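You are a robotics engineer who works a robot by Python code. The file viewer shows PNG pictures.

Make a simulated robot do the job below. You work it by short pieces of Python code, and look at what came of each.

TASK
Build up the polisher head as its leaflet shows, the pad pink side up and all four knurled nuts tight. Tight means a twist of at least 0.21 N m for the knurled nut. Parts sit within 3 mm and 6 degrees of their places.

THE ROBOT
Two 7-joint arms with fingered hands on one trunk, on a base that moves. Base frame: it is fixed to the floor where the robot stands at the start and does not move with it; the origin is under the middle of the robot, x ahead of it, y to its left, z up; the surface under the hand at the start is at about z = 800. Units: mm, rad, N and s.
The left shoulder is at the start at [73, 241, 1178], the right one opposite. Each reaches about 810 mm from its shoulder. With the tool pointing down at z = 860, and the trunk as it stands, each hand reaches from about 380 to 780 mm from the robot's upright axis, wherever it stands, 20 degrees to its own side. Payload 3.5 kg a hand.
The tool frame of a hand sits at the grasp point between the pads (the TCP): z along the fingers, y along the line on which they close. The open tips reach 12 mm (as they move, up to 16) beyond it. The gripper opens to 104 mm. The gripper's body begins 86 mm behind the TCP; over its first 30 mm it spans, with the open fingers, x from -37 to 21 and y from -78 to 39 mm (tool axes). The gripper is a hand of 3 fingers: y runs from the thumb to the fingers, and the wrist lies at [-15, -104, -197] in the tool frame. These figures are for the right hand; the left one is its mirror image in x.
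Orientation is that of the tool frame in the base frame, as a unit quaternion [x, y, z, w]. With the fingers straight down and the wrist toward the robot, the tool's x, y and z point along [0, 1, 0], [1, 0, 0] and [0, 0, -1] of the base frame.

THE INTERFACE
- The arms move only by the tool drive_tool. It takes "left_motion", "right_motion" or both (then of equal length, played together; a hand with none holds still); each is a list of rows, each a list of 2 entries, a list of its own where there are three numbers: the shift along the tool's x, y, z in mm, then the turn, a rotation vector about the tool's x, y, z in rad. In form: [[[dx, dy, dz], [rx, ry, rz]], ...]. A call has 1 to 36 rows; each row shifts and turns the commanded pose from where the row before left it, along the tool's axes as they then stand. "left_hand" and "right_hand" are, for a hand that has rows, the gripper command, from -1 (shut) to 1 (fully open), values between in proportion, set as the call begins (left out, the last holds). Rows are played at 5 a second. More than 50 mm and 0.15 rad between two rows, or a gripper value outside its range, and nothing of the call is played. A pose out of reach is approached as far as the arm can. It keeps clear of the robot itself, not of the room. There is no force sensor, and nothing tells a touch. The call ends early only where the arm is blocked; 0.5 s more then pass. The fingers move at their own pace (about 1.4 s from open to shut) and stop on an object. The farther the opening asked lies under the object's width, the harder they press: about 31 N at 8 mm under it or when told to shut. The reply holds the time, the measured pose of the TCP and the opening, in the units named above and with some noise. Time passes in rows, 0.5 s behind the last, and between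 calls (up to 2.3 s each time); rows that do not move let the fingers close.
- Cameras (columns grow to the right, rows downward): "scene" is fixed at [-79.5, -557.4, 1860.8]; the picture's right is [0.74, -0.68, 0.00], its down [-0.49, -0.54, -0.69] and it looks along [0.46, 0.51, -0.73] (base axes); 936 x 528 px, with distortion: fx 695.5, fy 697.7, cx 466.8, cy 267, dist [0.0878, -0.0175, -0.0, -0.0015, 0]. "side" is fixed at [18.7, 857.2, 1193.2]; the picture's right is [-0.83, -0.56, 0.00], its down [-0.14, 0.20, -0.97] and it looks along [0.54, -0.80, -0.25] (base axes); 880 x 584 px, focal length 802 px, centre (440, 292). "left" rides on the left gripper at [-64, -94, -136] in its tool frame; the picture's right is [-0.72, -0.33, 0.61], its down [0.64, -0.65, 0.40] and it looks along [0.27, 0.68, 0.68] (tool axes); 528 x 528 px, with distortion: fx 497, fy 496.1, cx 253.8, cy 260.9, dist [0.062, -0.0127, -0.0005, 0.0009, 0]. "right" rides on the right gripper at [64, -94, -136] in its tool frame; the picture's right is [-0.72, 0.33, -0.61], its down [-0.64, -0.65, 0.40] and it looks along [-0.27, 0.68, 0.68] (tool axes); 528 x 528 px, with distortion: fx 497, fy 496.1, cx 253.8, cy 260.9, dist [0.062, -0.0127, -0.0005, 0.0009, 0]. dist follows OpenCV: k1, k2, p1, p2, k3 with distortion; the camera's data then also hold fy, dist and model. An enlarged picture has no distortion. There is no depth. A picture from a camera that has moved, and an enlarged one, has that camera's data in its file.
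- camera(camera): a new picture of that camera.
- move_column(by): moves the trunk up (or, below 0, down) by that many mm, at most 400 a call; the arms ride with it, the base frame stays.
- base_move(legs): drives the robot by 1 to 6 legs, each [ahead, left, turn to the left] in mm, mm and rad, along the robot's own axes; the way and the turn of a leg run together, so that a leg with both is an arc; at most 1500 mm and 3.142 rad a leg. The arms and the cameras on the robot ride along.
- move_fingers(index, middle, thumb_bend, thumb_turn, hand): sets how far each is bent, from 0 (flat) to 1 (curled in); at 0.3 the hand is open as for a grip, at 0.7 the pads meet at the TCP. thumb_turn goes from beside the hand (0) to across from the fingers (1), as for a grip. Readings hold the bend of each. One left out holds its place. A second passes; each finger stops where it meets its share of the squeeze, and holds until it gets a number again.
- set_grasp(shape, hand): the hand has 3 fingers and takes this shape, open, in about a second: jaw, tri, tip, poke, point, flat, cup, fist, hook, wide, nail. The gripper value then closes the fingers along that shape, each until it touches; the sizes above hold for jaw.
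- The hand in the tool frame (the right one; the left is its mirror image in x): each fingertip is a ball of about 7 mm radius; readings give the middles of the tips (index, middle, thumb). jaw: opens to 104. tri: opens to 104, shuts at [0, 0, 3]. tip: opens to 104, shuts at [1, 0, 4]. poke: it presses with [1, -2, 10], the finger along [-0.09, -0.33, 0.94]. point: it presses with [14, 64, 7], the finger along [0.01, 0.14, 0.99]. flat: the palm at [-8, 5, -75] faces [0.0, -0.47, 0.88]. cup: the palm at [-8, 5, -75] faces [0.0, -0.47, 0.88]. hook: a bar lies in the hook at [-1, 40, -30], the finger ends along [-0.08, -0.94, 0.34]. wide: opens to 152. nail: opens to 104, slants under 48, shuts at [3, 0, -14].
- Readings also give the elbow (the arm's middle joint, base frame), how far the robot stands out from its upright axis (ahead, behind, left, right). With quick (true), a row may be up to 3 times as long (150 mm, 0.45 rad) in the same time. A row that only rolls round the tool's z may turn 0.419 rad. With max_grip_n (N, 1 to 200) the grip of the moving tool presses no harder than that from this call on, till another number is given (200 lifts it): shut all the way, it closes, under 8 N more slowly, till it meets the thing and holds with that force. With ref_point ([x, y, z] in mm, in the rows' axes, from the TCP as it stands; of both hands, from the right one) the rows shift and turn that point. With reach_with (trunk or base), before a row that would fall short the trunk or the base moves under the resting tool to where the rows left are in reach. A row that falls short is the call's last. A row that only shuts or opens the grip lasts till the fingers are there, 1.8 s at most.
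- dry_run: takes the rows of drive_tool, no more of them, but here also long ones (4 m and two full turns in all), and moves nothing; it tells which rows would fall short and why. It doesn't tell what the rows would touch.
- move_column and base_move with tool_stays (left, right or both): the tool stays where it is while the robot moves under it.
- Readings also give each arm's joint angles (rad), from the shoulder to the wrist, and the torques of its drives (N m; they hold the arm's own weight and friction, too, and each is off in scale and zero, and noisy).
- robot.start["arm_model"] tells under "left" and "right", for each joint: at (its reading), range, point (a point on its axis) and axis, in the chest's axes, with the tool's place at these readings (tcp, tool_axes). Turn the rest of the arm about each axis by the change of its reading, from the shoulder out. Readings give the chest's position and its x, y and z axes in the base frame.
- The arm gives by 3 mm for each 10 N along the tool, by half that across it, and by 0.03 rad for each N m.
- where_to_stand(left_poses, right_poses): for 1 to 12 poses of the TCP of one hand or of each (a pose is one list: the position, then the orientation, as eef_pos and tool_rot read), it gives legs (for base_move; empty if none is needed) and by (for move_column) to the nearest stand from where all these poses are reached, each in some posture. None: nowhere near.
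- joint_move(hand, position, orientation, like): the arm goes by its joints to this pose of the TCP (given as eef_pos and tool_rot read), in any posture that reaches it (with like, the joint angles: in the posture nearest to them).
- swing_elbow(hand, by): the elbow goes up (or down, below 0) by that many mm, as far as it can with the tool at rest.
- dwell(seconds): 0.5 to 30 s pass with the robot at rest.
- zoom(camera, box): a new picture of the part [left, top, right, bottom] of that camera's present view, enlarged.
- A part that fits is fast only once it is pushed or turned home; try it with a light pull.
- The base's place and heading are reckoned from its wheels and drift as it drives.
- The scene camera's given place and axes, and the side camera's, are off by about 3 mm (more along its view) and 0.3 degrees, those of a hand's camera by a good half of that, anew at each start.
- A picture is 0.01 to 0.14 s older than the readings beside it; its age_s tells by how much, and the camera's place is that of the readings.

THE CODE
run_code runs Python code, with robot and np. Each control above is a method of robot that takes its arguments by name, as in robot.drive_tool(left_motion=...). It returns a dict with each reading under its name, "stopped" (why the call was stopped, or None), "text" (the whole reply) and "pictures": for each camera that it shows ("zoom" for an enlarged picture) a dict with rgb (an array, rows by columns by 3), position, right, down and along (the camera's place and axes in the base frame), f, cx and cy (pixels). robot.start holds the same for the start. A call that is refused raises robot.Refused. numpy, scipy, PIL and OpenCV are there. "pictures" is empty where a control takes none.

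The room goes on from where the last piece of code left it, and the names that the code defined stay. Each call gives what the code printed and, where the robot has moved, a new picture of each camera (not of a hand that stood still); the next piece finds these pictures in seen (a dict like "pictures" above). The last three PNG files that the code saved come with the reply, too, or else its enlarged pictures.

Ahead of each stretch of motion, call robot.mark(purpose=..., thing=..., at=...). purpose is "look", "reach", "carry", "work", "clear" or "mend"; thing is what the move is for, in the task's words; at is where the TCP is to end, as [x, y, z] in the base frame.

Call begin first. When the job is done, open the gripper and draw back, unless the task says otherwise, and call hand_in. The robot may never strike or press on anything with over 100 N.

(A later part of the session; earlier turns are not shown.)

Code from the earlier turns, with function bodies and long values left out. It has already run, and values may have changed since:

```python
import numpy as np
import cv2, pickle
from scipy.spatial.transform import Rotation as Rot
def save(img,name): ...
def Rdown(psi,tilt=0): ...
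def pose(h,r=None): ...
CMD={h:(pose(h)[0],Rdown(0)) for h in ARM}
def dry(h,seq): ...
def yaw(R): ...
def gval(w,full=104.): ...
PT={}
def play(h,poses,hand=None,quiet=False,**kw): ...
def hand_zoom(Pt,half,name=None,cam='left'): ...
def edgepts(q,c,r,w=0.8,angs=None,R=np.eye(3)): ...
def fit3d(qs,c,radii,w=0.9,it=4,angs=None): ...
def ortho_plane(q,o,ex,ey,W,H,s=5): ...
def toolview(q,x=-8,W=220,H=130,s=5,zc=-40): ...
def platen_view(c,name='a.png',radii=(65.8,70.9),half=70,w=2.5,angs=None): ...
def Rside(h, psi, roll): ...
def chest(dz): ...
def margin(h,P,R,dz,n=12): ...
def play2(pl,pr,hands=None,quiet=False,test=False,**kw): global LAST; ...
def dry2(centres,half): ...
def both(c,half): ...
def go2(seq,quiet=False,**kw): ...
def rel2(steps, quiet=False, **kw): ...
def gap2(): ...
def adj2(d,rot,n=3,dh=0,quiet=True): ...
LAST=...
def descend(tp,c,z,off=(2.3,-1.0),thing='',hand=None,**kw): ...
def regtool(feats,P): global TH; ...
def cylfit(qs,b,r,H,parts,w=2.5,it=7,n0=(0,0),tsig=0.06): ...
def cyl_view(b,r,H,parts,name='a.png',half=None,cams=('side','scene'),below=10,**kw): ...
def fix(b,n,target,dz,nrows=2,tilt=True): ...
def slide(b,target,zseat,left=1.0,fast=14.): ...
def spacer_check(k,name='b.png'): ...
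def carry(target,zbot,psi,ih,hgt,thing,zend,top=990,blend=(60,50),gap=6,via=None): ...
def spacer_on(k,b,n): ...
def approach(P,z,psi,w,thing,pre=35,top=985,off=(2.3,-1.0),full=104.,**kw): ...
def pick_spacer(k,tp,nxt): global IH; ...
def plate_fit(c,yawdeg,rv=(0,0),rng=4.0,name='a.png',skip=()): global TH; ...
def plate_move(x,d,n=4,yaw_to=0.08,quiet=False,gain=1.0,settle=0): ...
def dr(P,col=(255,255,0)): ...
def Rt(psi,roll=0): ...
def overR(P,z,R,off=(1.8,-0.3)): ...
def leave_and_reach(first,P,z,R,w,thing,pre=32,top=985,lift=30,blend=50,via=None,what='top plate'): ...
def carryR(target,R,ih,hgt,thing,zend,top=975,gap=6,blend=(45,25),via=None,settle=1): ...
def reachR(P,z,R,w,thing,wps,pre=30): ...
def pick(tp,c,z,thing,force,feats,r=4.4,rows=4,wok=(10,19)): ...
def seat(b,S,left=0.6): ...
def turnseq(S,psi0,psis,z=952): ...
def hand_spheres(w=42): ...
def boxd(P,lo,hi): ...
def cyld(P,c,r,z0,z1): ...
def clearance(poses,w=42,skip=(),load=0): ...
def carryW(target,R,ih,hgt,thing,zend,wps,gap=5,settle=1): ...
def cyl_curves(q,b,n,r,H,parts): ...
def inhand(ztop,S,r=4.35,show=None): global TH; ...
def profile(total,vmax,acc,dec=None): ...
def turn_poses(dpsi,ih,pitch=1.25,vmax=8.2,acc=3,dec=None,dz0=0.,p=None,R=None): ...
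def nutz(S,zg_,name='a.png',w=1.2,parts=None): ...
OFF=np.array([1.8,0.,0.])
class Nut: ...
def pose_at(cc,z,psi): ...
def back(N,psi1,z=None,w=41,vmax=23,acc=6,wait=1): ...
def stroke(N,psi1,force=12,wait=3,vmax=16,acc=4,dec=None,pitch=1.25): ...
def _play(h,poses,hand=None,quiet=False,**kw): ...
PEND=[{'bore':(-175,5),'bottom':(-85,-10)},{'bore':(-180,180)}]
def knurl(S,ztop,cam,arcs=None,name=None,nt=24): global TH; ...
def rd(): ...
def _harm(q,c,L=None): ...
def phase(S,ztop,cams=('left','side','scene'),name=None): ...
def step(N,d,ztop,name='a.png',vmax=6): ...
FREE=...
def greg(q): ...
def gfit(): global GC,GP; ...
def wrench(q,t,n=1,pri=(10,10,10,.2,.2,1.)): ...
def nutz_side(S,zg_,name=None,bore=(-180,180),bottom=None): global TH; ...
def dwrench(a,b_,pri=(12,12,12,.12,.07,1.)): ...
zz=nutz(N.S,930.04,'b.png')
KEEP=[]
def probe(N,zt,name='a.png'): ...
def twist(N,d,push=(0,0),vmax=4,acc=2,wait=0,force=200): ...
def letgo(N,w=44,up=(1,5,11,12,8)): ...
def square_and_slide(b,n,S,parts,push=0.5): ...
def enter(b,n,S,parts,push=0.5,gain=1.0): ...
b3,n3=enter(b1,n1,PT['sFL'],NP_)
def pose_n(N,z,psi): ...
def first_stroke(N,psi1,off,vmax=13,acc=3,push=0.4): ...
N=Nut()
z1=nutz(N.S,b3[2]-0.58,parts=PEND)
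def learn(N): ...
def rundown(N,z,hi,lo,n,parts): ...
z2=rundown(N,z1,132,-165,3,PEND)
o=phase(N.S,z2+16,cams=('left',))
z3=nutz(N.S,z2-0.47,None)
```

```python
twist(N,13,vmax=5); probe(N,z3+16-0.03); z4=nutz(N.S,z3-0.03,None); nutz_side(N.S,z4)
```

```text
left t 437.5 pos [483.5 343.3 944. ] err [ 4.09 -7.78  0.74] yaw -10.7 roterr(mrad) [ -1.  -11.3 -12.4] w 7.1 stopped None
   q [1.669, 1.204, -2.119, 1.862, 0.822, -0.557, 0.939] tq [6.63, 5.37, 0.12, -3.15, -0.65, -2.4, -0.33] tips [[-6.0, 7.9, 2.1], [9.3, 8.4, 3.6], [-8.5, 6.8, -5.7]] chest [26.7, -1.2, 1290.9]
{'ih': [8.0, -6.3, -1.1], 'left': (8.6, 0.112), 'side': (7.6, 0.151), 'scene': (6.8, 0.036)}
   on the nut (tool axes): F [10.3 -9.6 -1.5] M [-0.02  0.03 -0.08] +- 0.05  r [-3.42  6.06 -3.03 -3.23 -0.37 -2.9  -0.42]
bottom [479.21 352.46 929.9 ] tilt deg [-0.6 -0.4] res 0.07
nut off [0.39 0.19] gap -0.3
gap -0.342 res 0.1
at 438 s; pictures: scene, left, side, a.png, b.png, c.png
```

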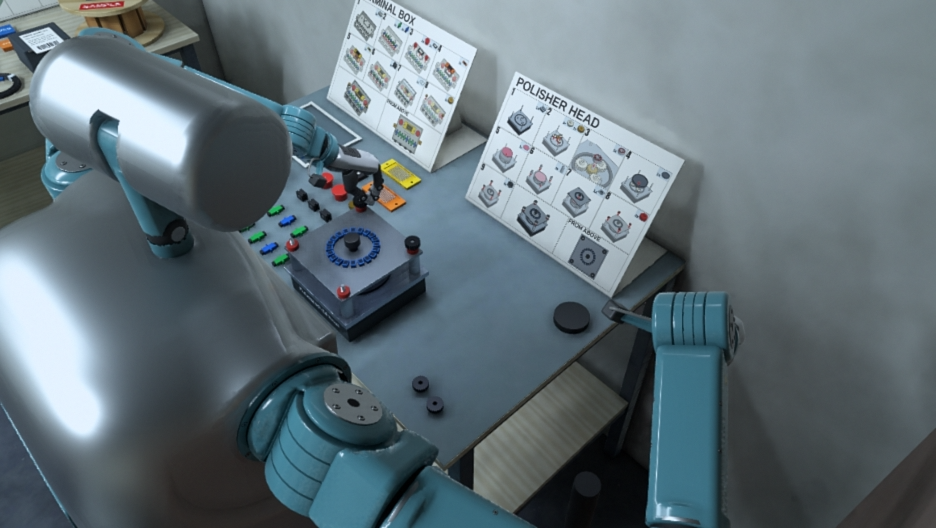

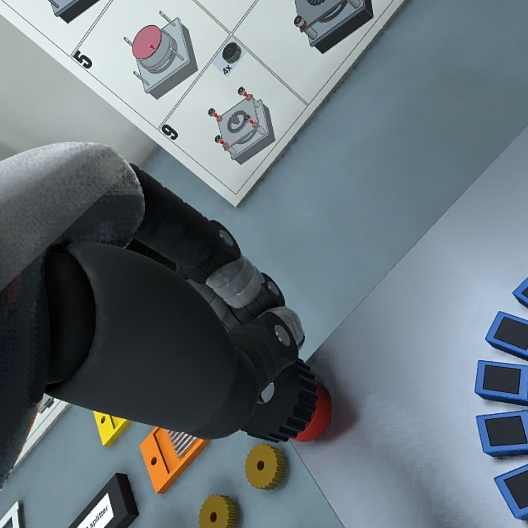

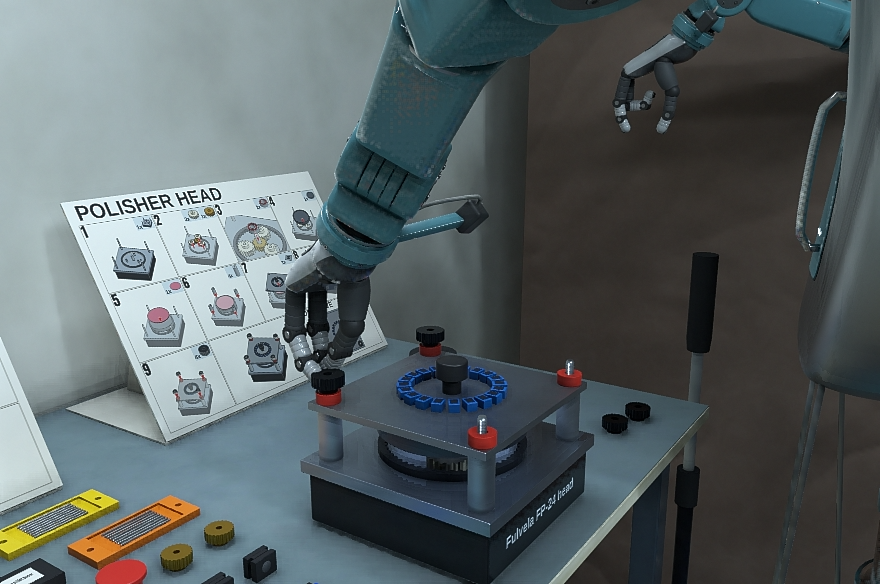

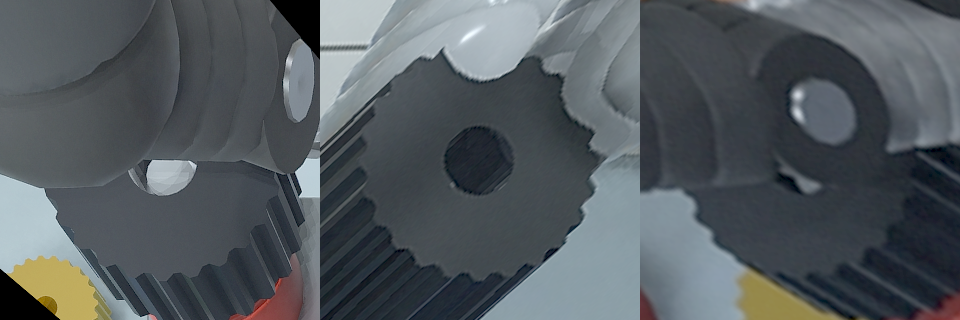

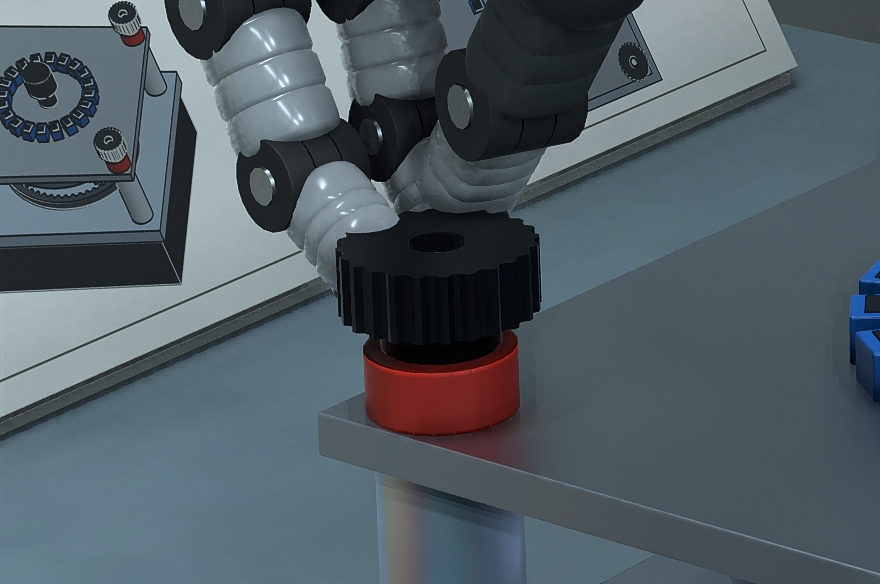

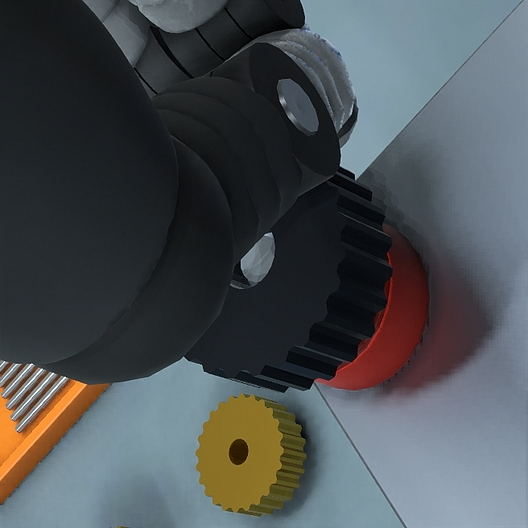

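```python
N.off=np.array([0.3,0.]); N.push=np.zeros(2); N.z=943.9; N.err={-20:(-0.9,-0.6,0.),25:(-0.9,-0.6,0.)}
p,R=CMD['left']; P=[(p+[1.5,-2,4],R),(p+[0,0,7],R),(p+[0,0,7],R)]
for t,ps in zip((.9,.6,.25,0.05,0),(-4,6,17,23,25)): a=pose_n(N,N.z+7*t,ps); P.append(a)
robot.mark(purpose='mend',thing='knurled nut',at=P[-1][0].tolist()); play('left',P,hand=gval(43)); N.psi=25; base_=dict(LAST)
o=phase(N.S,946.05,name='a.png'); print(o); zz=nutz(N.S,930.05,'b.png'); nutz_side(N.S,zz)
print('nut in hand by readings',pose('left')[1].T@(np.r_[N.S[:2],946.05]-pose('left')[0]))
```

```text
Traceback (most recent call last):
  File "code157", line 4, in <module>
    robot.mark(purpose='mend',thing='knurled nut',at=P[-1][0].tolist()); play('left',P,hand=gval(43)); N.psi=25; base_=dict(LAST)
                                                                         ~~~~^^^^^^^^^^^^^^^^^^^^^^^^
  File "code25", line 15, in play
    r=_play(h,poses,hand,quiet,**kw)
  File "code129", line 4, in _play
    r=_play0(h,poses,hand,quiet,**kw); LOG.append({**{k:v for k,v in r.items() if k not in('pictures','text')},'cmd':CMD[h],'hand':hand}); return r
  File "code17", line 42, in play
    r=robot.drive_tool(**a,**kw); LAST=r; CMD[h]=ch[-1]
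Refused: row 5 steps farther than a row can; nothing moved
at 438 s; pictures: scene, side
```

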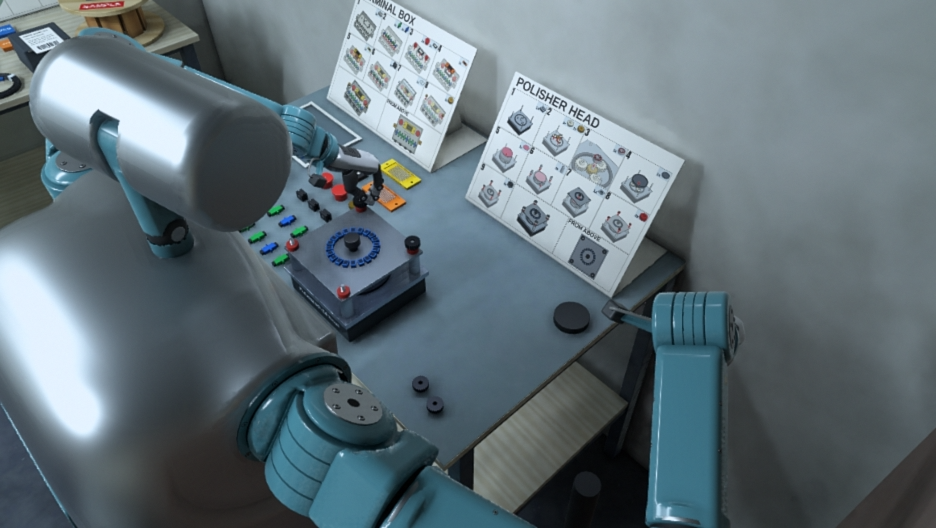

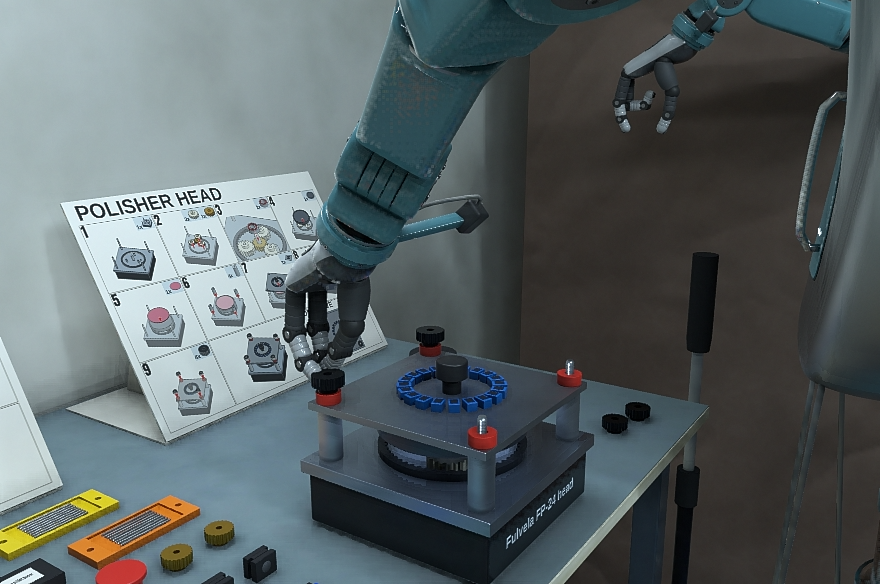

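```python
p,R=CMD['left']; P=[(p+[1.5,-2,7],R),(p+[0.5,-0.5,13],R)]
for t,ps in zip((1,1,.85,.55,.22,0.04,0),(-7,0,8,16,22,25,25)): P.append(pose_n(N,N.z+13*t,ps))
robot.mark(purpose='mend',thing='knurled nut',at=P[-1][0].tolist()); play('left',P,hand=gval(43)); N.psi=25; base_=dict(LAST)
o=phase(N.S,946.05,name='a.png'); print(o); zz=nutz(N.S,930.05,'b.png'); nutz_side(N.S,zz)
print('nut in hand by readings',pose('left')[1].T@(np.r_[N.S[:2],946.05]-pose('left')[0]))
```

```text
left t 439.5 pos [480.7 353.1 942.6] err [ 0.85  0.5  -1.3 ] yaw 24.8 roterr(mrad) [ 1.2 -5.5 -3.3] w 44.6 stopped None
   q [1.562, 1.108, -2.002, 1.943, 0.606, -1.073, 1.676] tq [10.13, 0.04, 3.2, 0.01, -0.65, 0.07, 0.06] tips [[-6.2, 27.7, 4.9], [11.4, 29.7, 4.0], [0.2, -30.1, 3.5]] chest [25.1, 0.0, 1291.4]
{'ih': [-1.1, -1.8, -4.4], 'left': (8.5, 0.199), 'side': (8.6, 0.173), 'scene': (10.0, 0.018)}
bottom [478.73 352.57 930.13] tilt deg [ 0.3 -0.1] res 0.04
nut off [-0.09  0.3 ] gap -0.07
gap -0.193 res 0.08
nut in hand by readings [ 0.03 -2.03 -3.46]
at 440 s; pictures: scene, left, side, a.png, b.png
```

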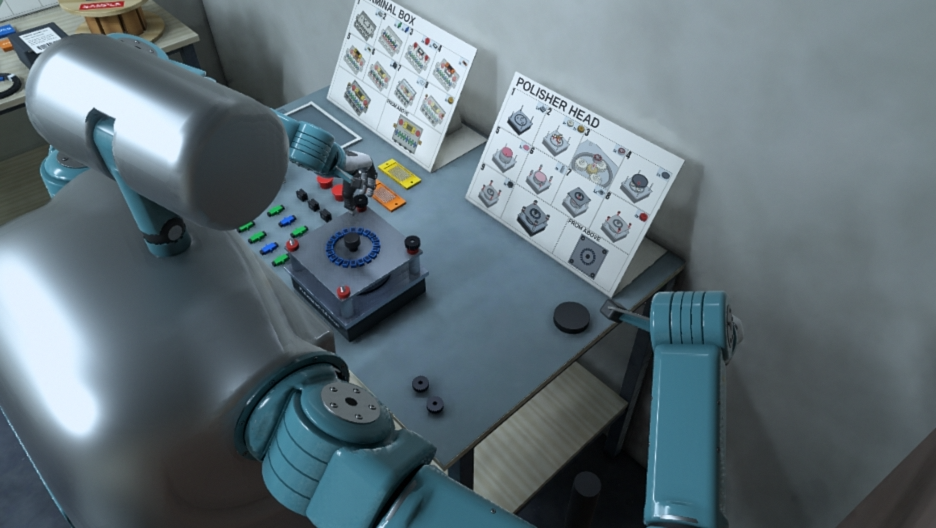

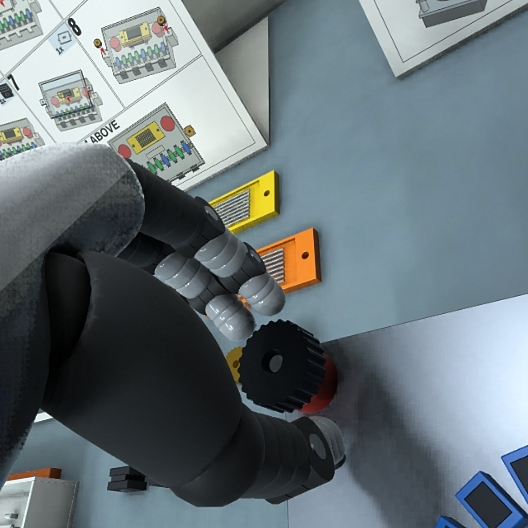

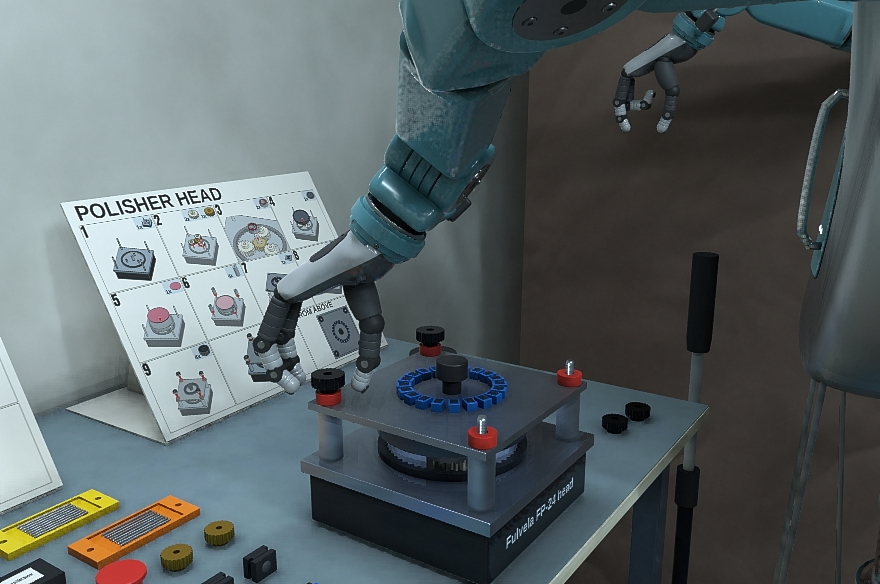

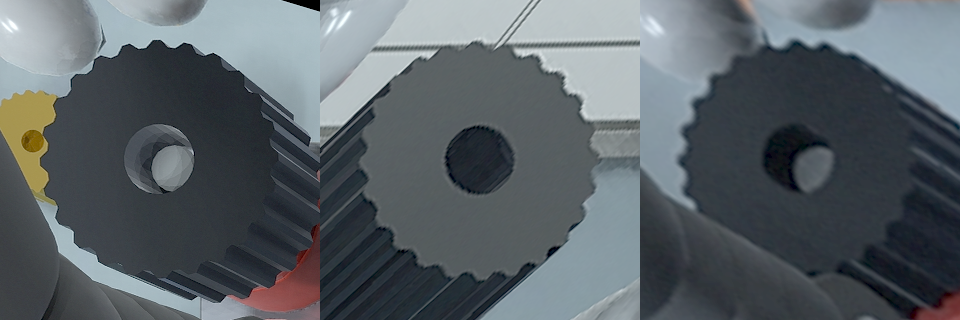

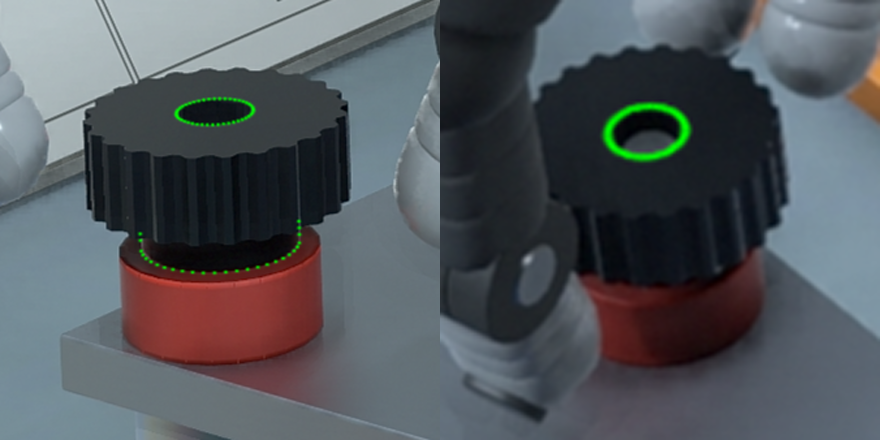

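```python
N.err={-20:(0.2,0.0,-0.7),25:(0.3,-0.1,-0.9)}
stroke(N,5,force=200,wait=5,vmax=4.5,acc=2,pitch=0.3); probe(N,945.9); nutz_side(N.S,929.9); dwrench(LAST,base_)
```

```text
left t 442.0 pos [478.4 352.1 943.6] err [-0.19  0.07 -1.09] yaw 5.3 roterr(mrad) [ 2.9 -2.7  4.7] w 18.3 stopped None
   q [1.587, 1.192, -2.03, 1.925, 0.644, -0.796, 1.312] tq [10.5, 0.06, 3.45, 0.17, -0.53, 0.62, 0.02] tips [[-5.6, 15.8, 3.5], [11.4, 16.4, 3.0], [-4.6, -17.5, 1.8]] chest [24.8, 0.0, 1291.4]
{'ih': [0.2, 0.1, -2.6], 'left': (5.9, 0.107), 'side': (6.9, 0.123), 'scene': (8.3, 0.056)}
   on the nut (tool axes): F [-0.6  0.8 -0. ] M [ 0.02 -0.04  0.15] +- 0.05  r [ 0.5   0.13  0.35 -0.06 -0.07  0.31 -0.07]
gap -0.344 res 0.06
  diff r [ 0.89  0.17  0.13  0.15 -0.02  0.35 -0.04] F [-0.7  0.3 -0.6] M [ 0.01 -0.05  0.13] +- 0.06 fit res [-0.53 -0.64  0.28  0.22 -0.03 -0.06  0.  ]
at 442 s; pictures: scene, left, side, a.png, b.png, c.png
```

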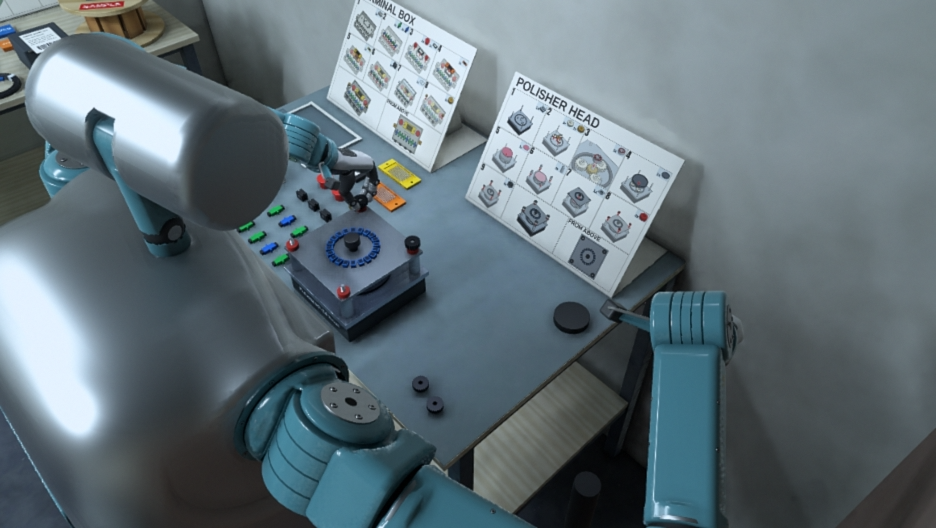

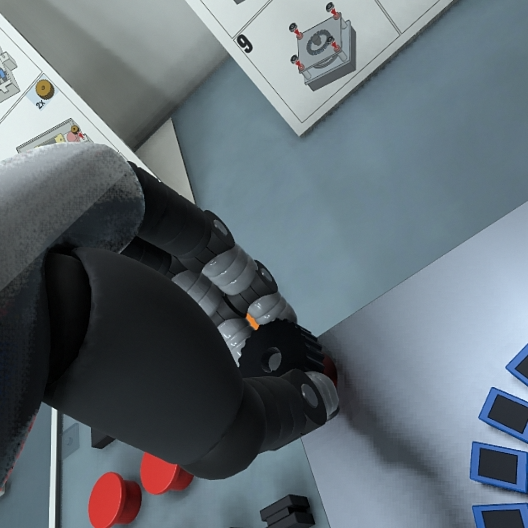

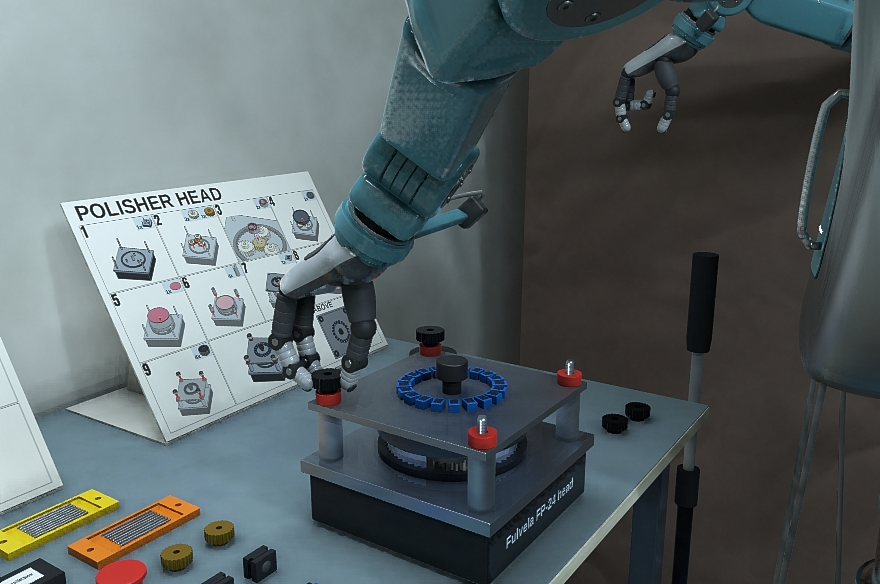

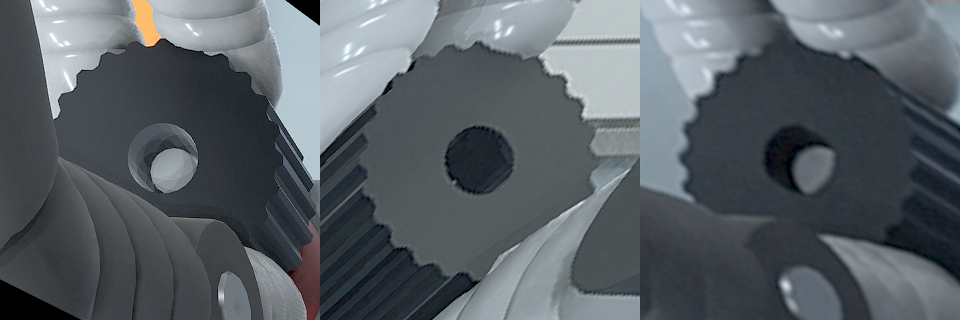

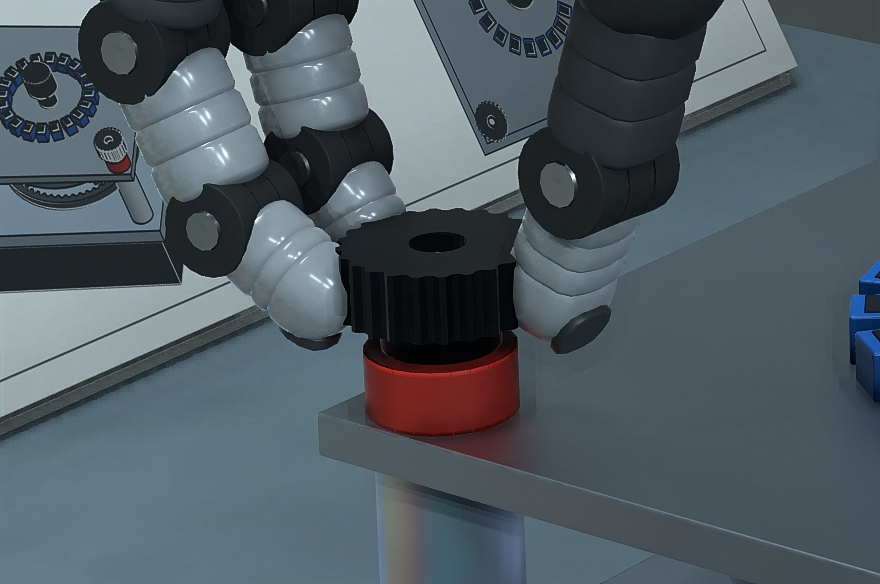

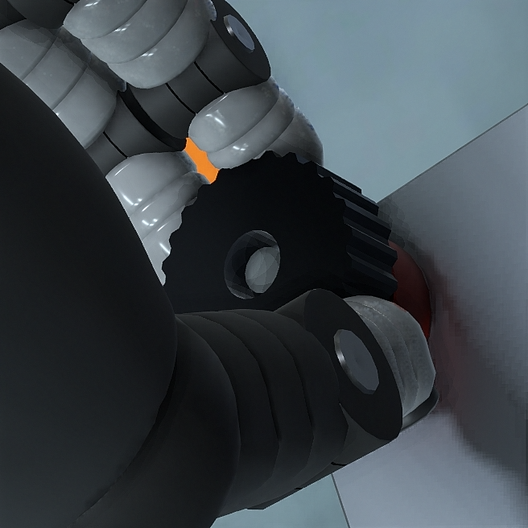

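```python
twist(N,10,vmax=4); probe(N,945.87); nutz_side(N.S,929.9); dwrench(LAST,base_)
```

```text
left t 443.1 pos [480.  344.8 944.1] err [ 1.44 -7.21 -0.54] yaw -5.7 roterr(mrad) [ -1.5  -1.4 -11.8] w 13.6 stopped None
   q [1.62, 1.21, -2.063, 1.887, 0.759, -0.635, 1.056] tq [9.95, 3.43, 2.45, -2.76, -0.97, -1.36, -0.17] tips [[-1.7, 11.2, 1.9], [12.8, 11.6, 3.4], [-5.8, -9.4, 0.3]] chest [25.5, -0.6, 1292.2]
{'ih': [2.9, -3.5, -2.3], 'left': (9.7, 0.049), 'side': (8.3, 0.096), 'scene': (8.8, 0.043)}
   on the nut (tool axes): F [ 8.2 -2.8 -2.4] M [-0.    0.03 -0.09] +- 0.05  r [ 0.    3.74 -0.7  -2.93 -0.63 -1.81 -0.26]
gap -0.347 res 0.08
  diff r [ 0.39  3.78 -0.93 -2.72 -0.58 -1.77 -0.23] F [ 7.8 -3.2 -2.5] M [-0.02  0.02 -0.1 ] +- 0.07 fit res [-0.12  0.17  0.11 -0.25  0.05  0.05 -0.01]
at 443 s; pictures: scene, left, side, a.png, b.png, c.png
```

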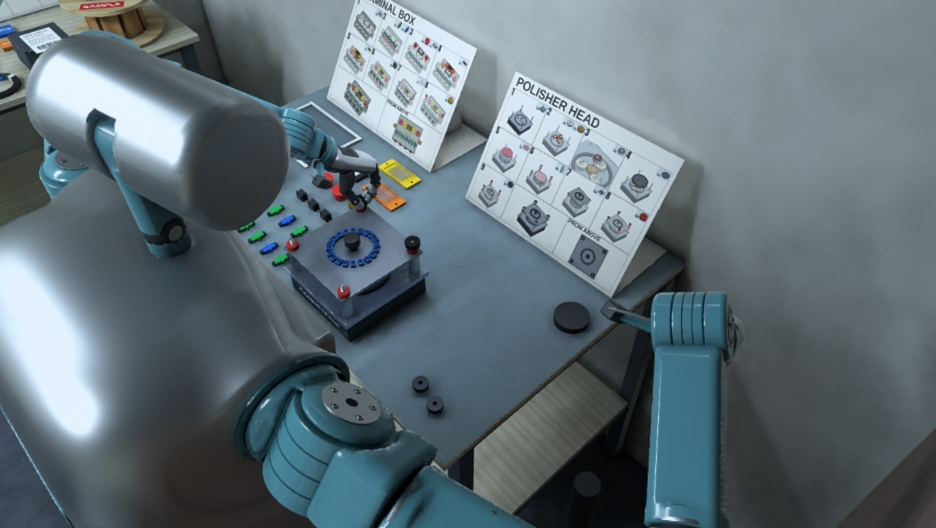

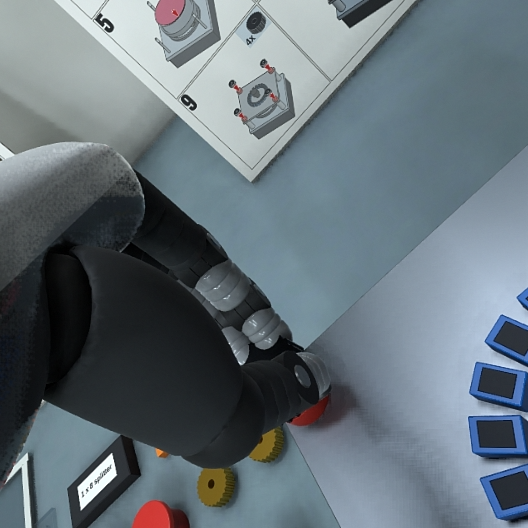

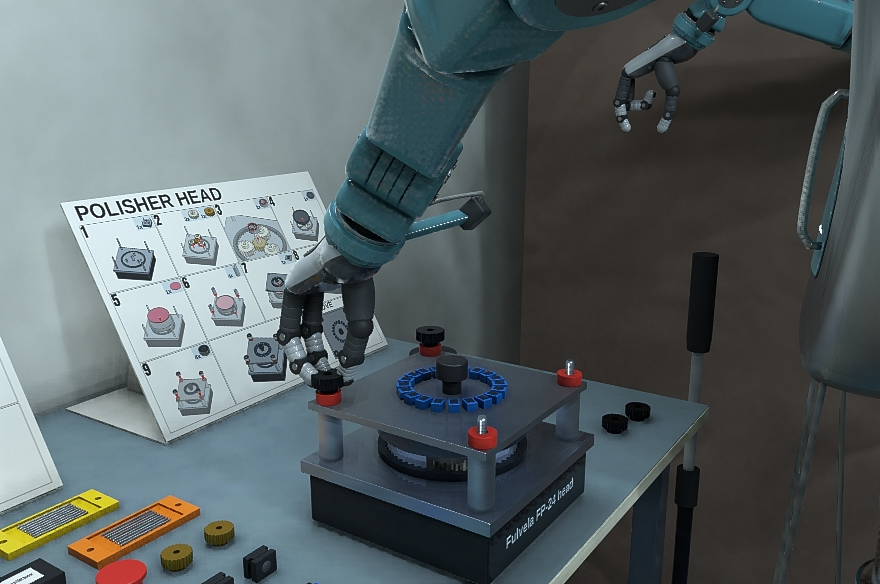

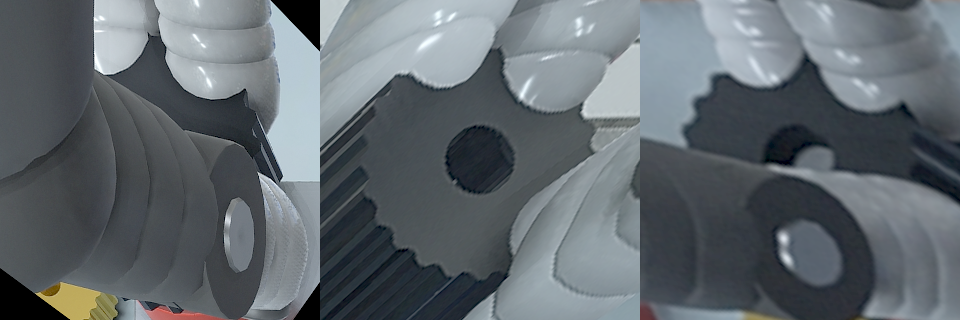

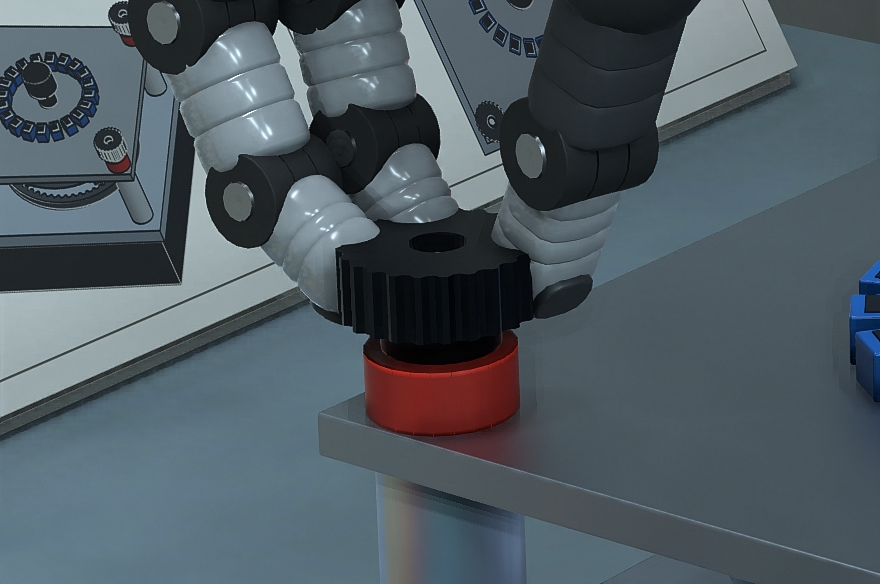

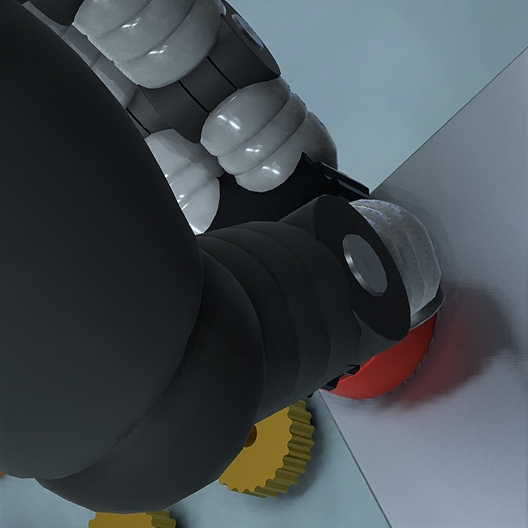

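```python
N.off=np.array([1.0,-0.3]); N.push=np.zeros(2); N.z=943.9; N.err={-20:(0.2,0.0,-0.7),25:(0.3,-0.1,-0.9)}
p,R=CMD['left']; P=[(p+[0,0,1],R),(p+[0,0,2],R)]
for t,ps in zip((1,.8,.4,.1,0),(0,8,16,22,25)): P.append(pose_n(N,N.z+2*t,ps))
robot.mark(purpose='mend',thing='knurled nut',at=P[-1][0].tolist()); play('left',P,hand=gval(41)); N.psi=25; base_=dict(LAST)
o=phase(N.S,946.05,cams=('left','side')); print(o); nutz_side(N.S,930.03)
ihr=pose('left')[1].T@(np.r_[N.S[:2],946.05]-pose('left')[0]); print('nut in hand by readings',ihr)
def snug(N,d,push,wait=4,vmax=5,acc=2,start=0.3):
    A=profile(-d,vmax,acc); P=[pose_n(N,N.z,N.psi)]*wait
    for x in A:
        p,R=pose_n(N,N.z,N.psi+x); t=np.clip((-x/d-start)/(1-start),0,1); P.append((p+R@np.r_[np.array(push)*t,0],R))
    robot.mark(purpose='work',thing='knurled nut',at=P[-1][0].tolist()); play('left',P,hand=-1,max_grip_n=200)
    N.push=np.array(push,float); N.psi-=d; N.turned+=d
assert abs(ihr[0]-1)<1.5 and abs(ihr[1])<2.2
snug(N,21,(5.0,0)); probe(N,945.87); nutz_side(N.S,929.9); dwrench(LAST,base_)
```

```text
left t 446.0 pos [479.1 351.4 943.6] err [-0.12 -0.19 -1.2 ] yaw 25.0 roterr(mrad) [ 0.6 -2.8  0.1] w 41.4 stopped None
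   q [1.525, 1.11, -1.96, 1.943, 0.604, -1.087, 1.665] tq [9.75, 0.27, 3.1, 0.08, -0.44, 0.08, 0.08] tips [[-7.0, 28.2, 4.5], [11.2, 26.6, 4.7], [-0.2, -27.3, 2.2]] chest [25.1, -0.3, 1293.6]
{'ih': [0.4, -0.1, -3.1], 'left': (8.4, 0.226), 'side': (8.5, 0.173)}
gap -0.195 res 0.06
nut in hand by readings [ 0.91  0.12 -2.45]
left t 449.6 pos [480.9 350.2 942.6] err [ 2.31 -6.14 -2.11] yaw 3.6 roterr(mrad) [-4.1 -4.4 -7.6] w 16.2 stopped None
   q [1.593, 1.196, -2.039, 1.916, 0.658, -0.759, 1.279] tq [9.73, 4.46, 1.7, -2.55, -0.73, -1.65, -0.24] tips [[-0.4, 15.4, 2.8], [11.6, 13.0, 2.5], [-6.6, -17.0, 2.0]] chest [25.7, -0.4, 1291.4]
{'ih': [1.9, -1.4, -3.2], 'left': (11.0, 0.096), 'side': (11.2, 0.116), 'scene': (0.1, 0.027)}
   on the nut (tool axes): F [ 8.9 -3.9 -3. ] M [ 0.01 -0.01 -0.02] +- 0.05  r [-0.26  4.57 -1.41 -2.77 -0.29 -1.98 -0.33]
gap -0.335 res 0.06
  diff r [ 0.46  4.64 -1.51 -2.57 -0.45 -1.95 -0.32] F [ 9.  -3.7 -3.5] M [-0.05  0.   -0.02] +- 0.07 fit res [-0.41 -0.17  0.37 -0.2   0.04 -0.02 -0.01]
at 450 s; pictures: scene, left, side, a.png, b.png, c.png
```

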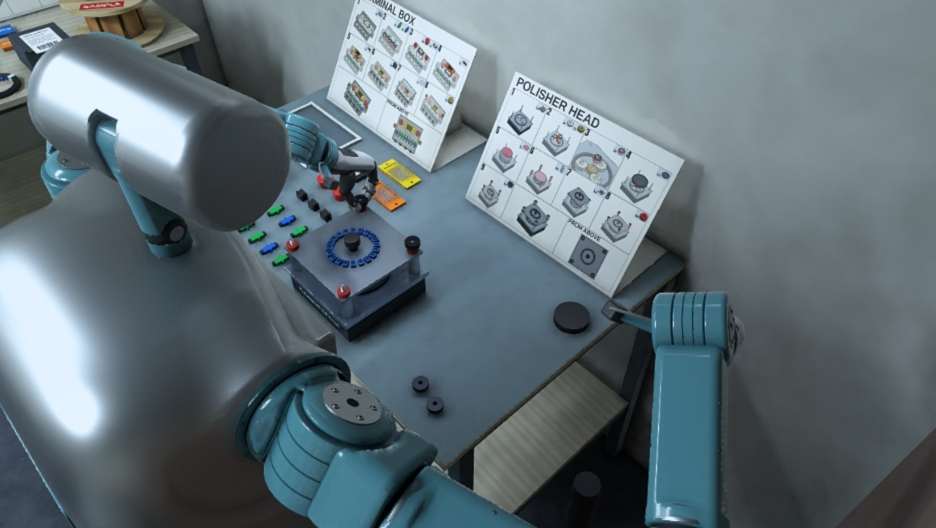

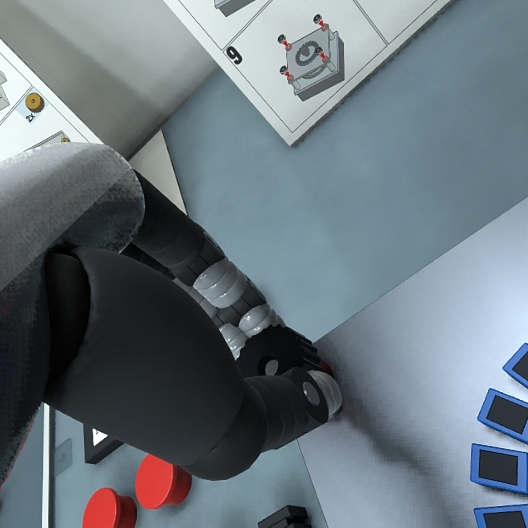

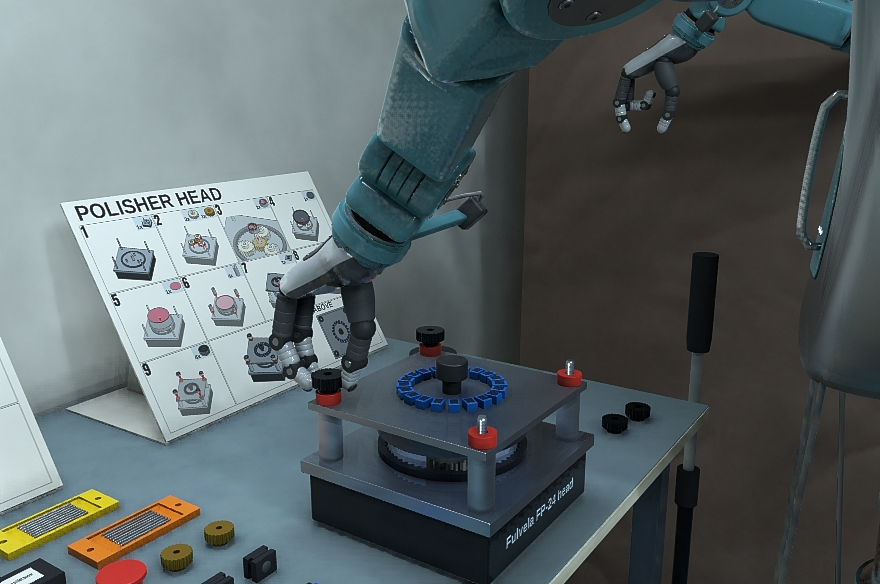

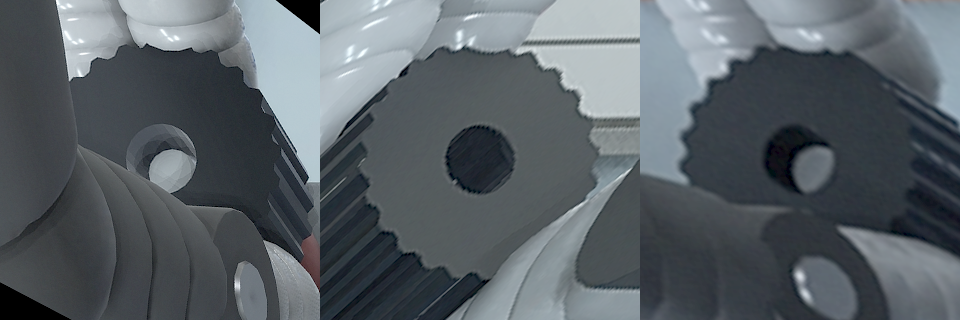

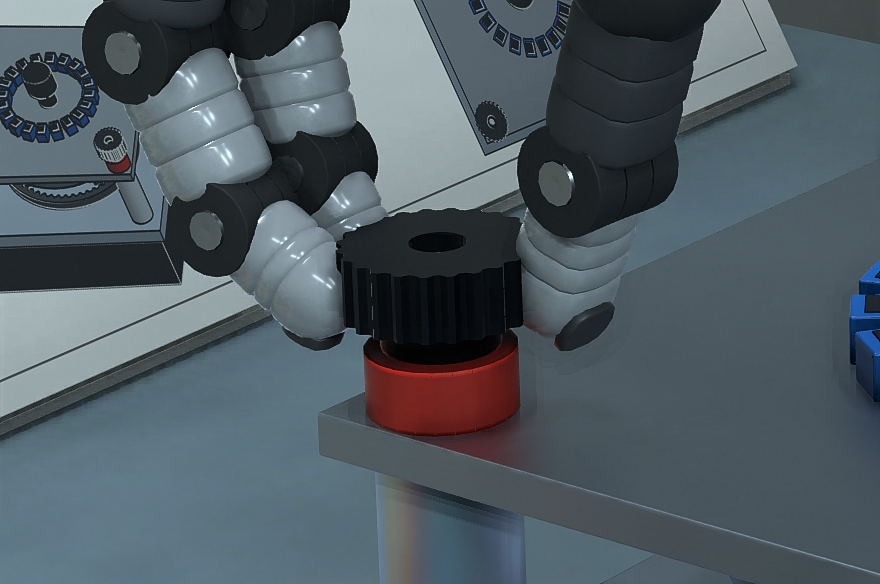

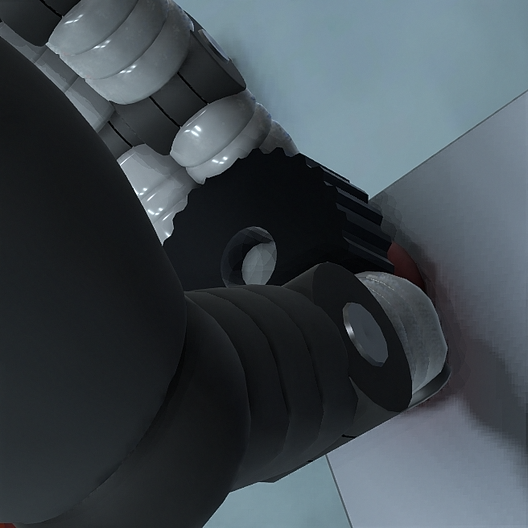

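```python
N.off=np.array([2.0,-0.3]); N.push=np.zeros(2); N.err={-20:(0.0,-0.1,-0.9),25:(0.0,-0.15,-1.0)}
p,R=CMD['left']; p1=pose_n(N,N.z,N.psi)[0]; P=[(p+(p1-p)*.7,R),(p1,R)]
for ps in (9,17,24,28,30): P.append(pose_n(N,N.z,ps))
robot.mark(purpose='mend',thing='knurled nut',at=P[-1][0].tolist()); play('left',P,hand=gval(38)); N.psi=30; base_=dict(LAST)
o=phase(N.S,946.05,cams=('left','side'),name='a.png'); print(o); nutz_side(N.S,930.03)
ihr=pose('left')[1].T@(np.r_[N.S[:2],946.05]-pose('left')[0]); print('nut in hand by readings',ihr)
```

```text
left t 451.3 pos [480.4 351.  943.4] err [ 0.32  0.16 -1.5 ] yaw 30.0 roterr(mrad) [ 5.5  1.5 -0. ] w 39.0 stopped None
   q [1.543, 1.077, -1.972, 1.941, 0.627, -1.162, 1.747] tq [10.0, 0.17, 3.21, -0.04, -0.54, -0.01, 0.1] tips [[-5.4, 27.2, 3.9], [11.9, 26.1, 3.9], [-0.1, -27.1, 2.1]] chest [25.2, 0.4, 1292.0]
{'ih': [1.8, 0.4, -1.9], 'left': (11.3, 0.216), 'side': (11.3, 0.169)}
gap -0.196 res 0.06
nut in hand by readings [ 1.91 -0.73 -2.64]
at 451 s; pictures: scene, left, side, a.png
```

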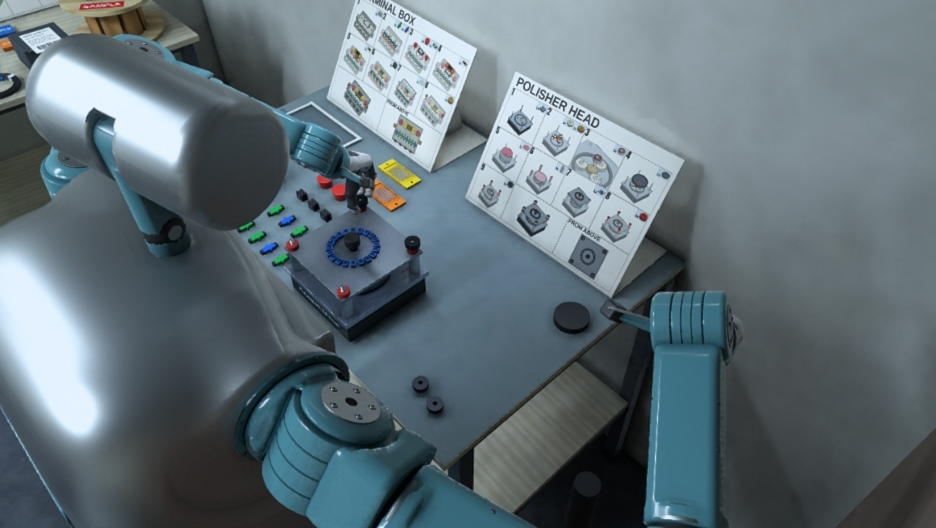

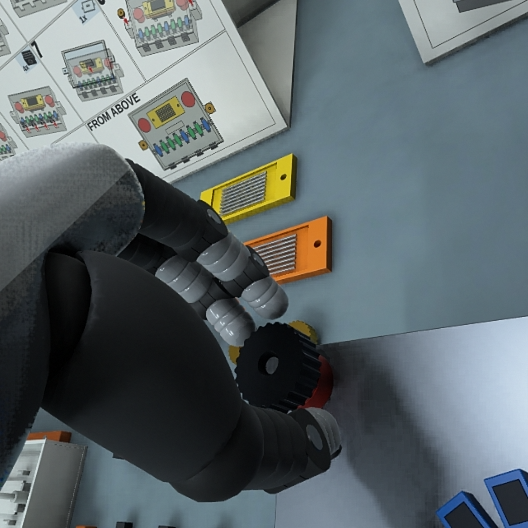

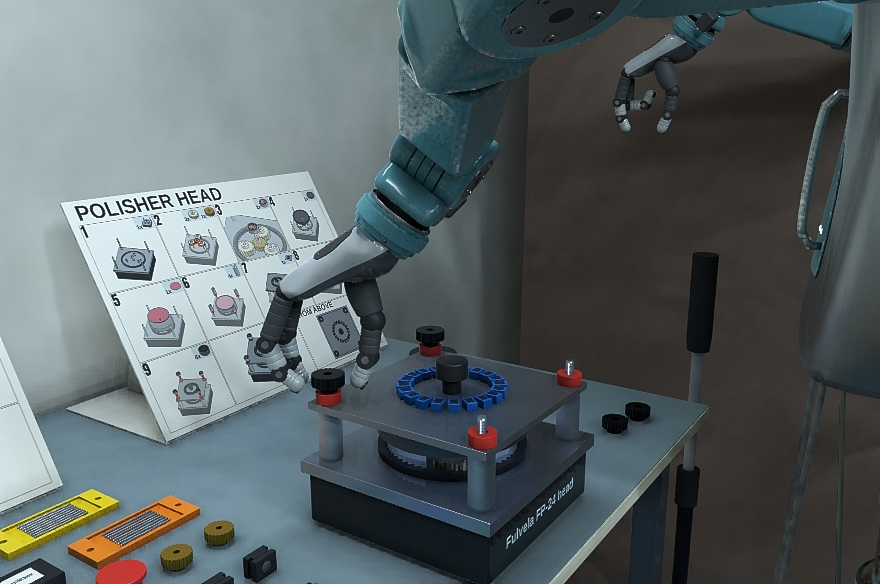

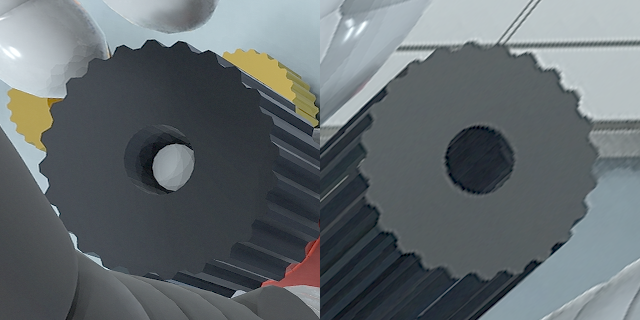

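```python
def stretch(im,lo,hi): return (np.clip((im.astype(float)-lo)/(hi-lo),0,1)*255).astype('uint8')
c=np.r_[N.S[:2],946.0]
acc=[];
for k in range(6):
    h=hand_zoom(c,17,None,'left'); acc.append(h['rgb'].astype(float))
im=np.mean(acc,0); print(np.percentile(im[200:330,150:230],[2,50,98]))
acs=[hand_zoom(c-[0,0,6],17,None,'side')['rgb'].astype(float) for k in range(6)]; ims=np.mean(acs,0)
save(cv2.resize(stretch(im,0,70),None,fx=1.6,fy=1.6,interpolation=cv2.INTER_CUBIC),'a.png'); save(cv2.resize(stretch(ims[180:420,290:590],0,60),None,fx=3,fy=3,interpolation=cv2.INTER_CUBIC),'b.png')
print([(k['psi'],k['ph']['side'][0]) for k in KEEP])
save(np.vstack([np.hstack([cv2.resize(stretch(k['side']['rgb'][195:365,325:555],0,60),None,fx=1.7,fy=1.7,interpolation=cv2.INTER_CUBIC) for k in KEEP[i:i+4]]) for i in (0,4)]),'c.png')
```

```text
[18.17 32.   39.17]
[(12, 6.8), (0, 5.6), (-12, 6.0), (3, 10.1), (-10, 7.6), (5, 6.9), (-5, 8.3), (4, 11.2)]
at 451 s; pictures: a.png, b.png, c.png
```

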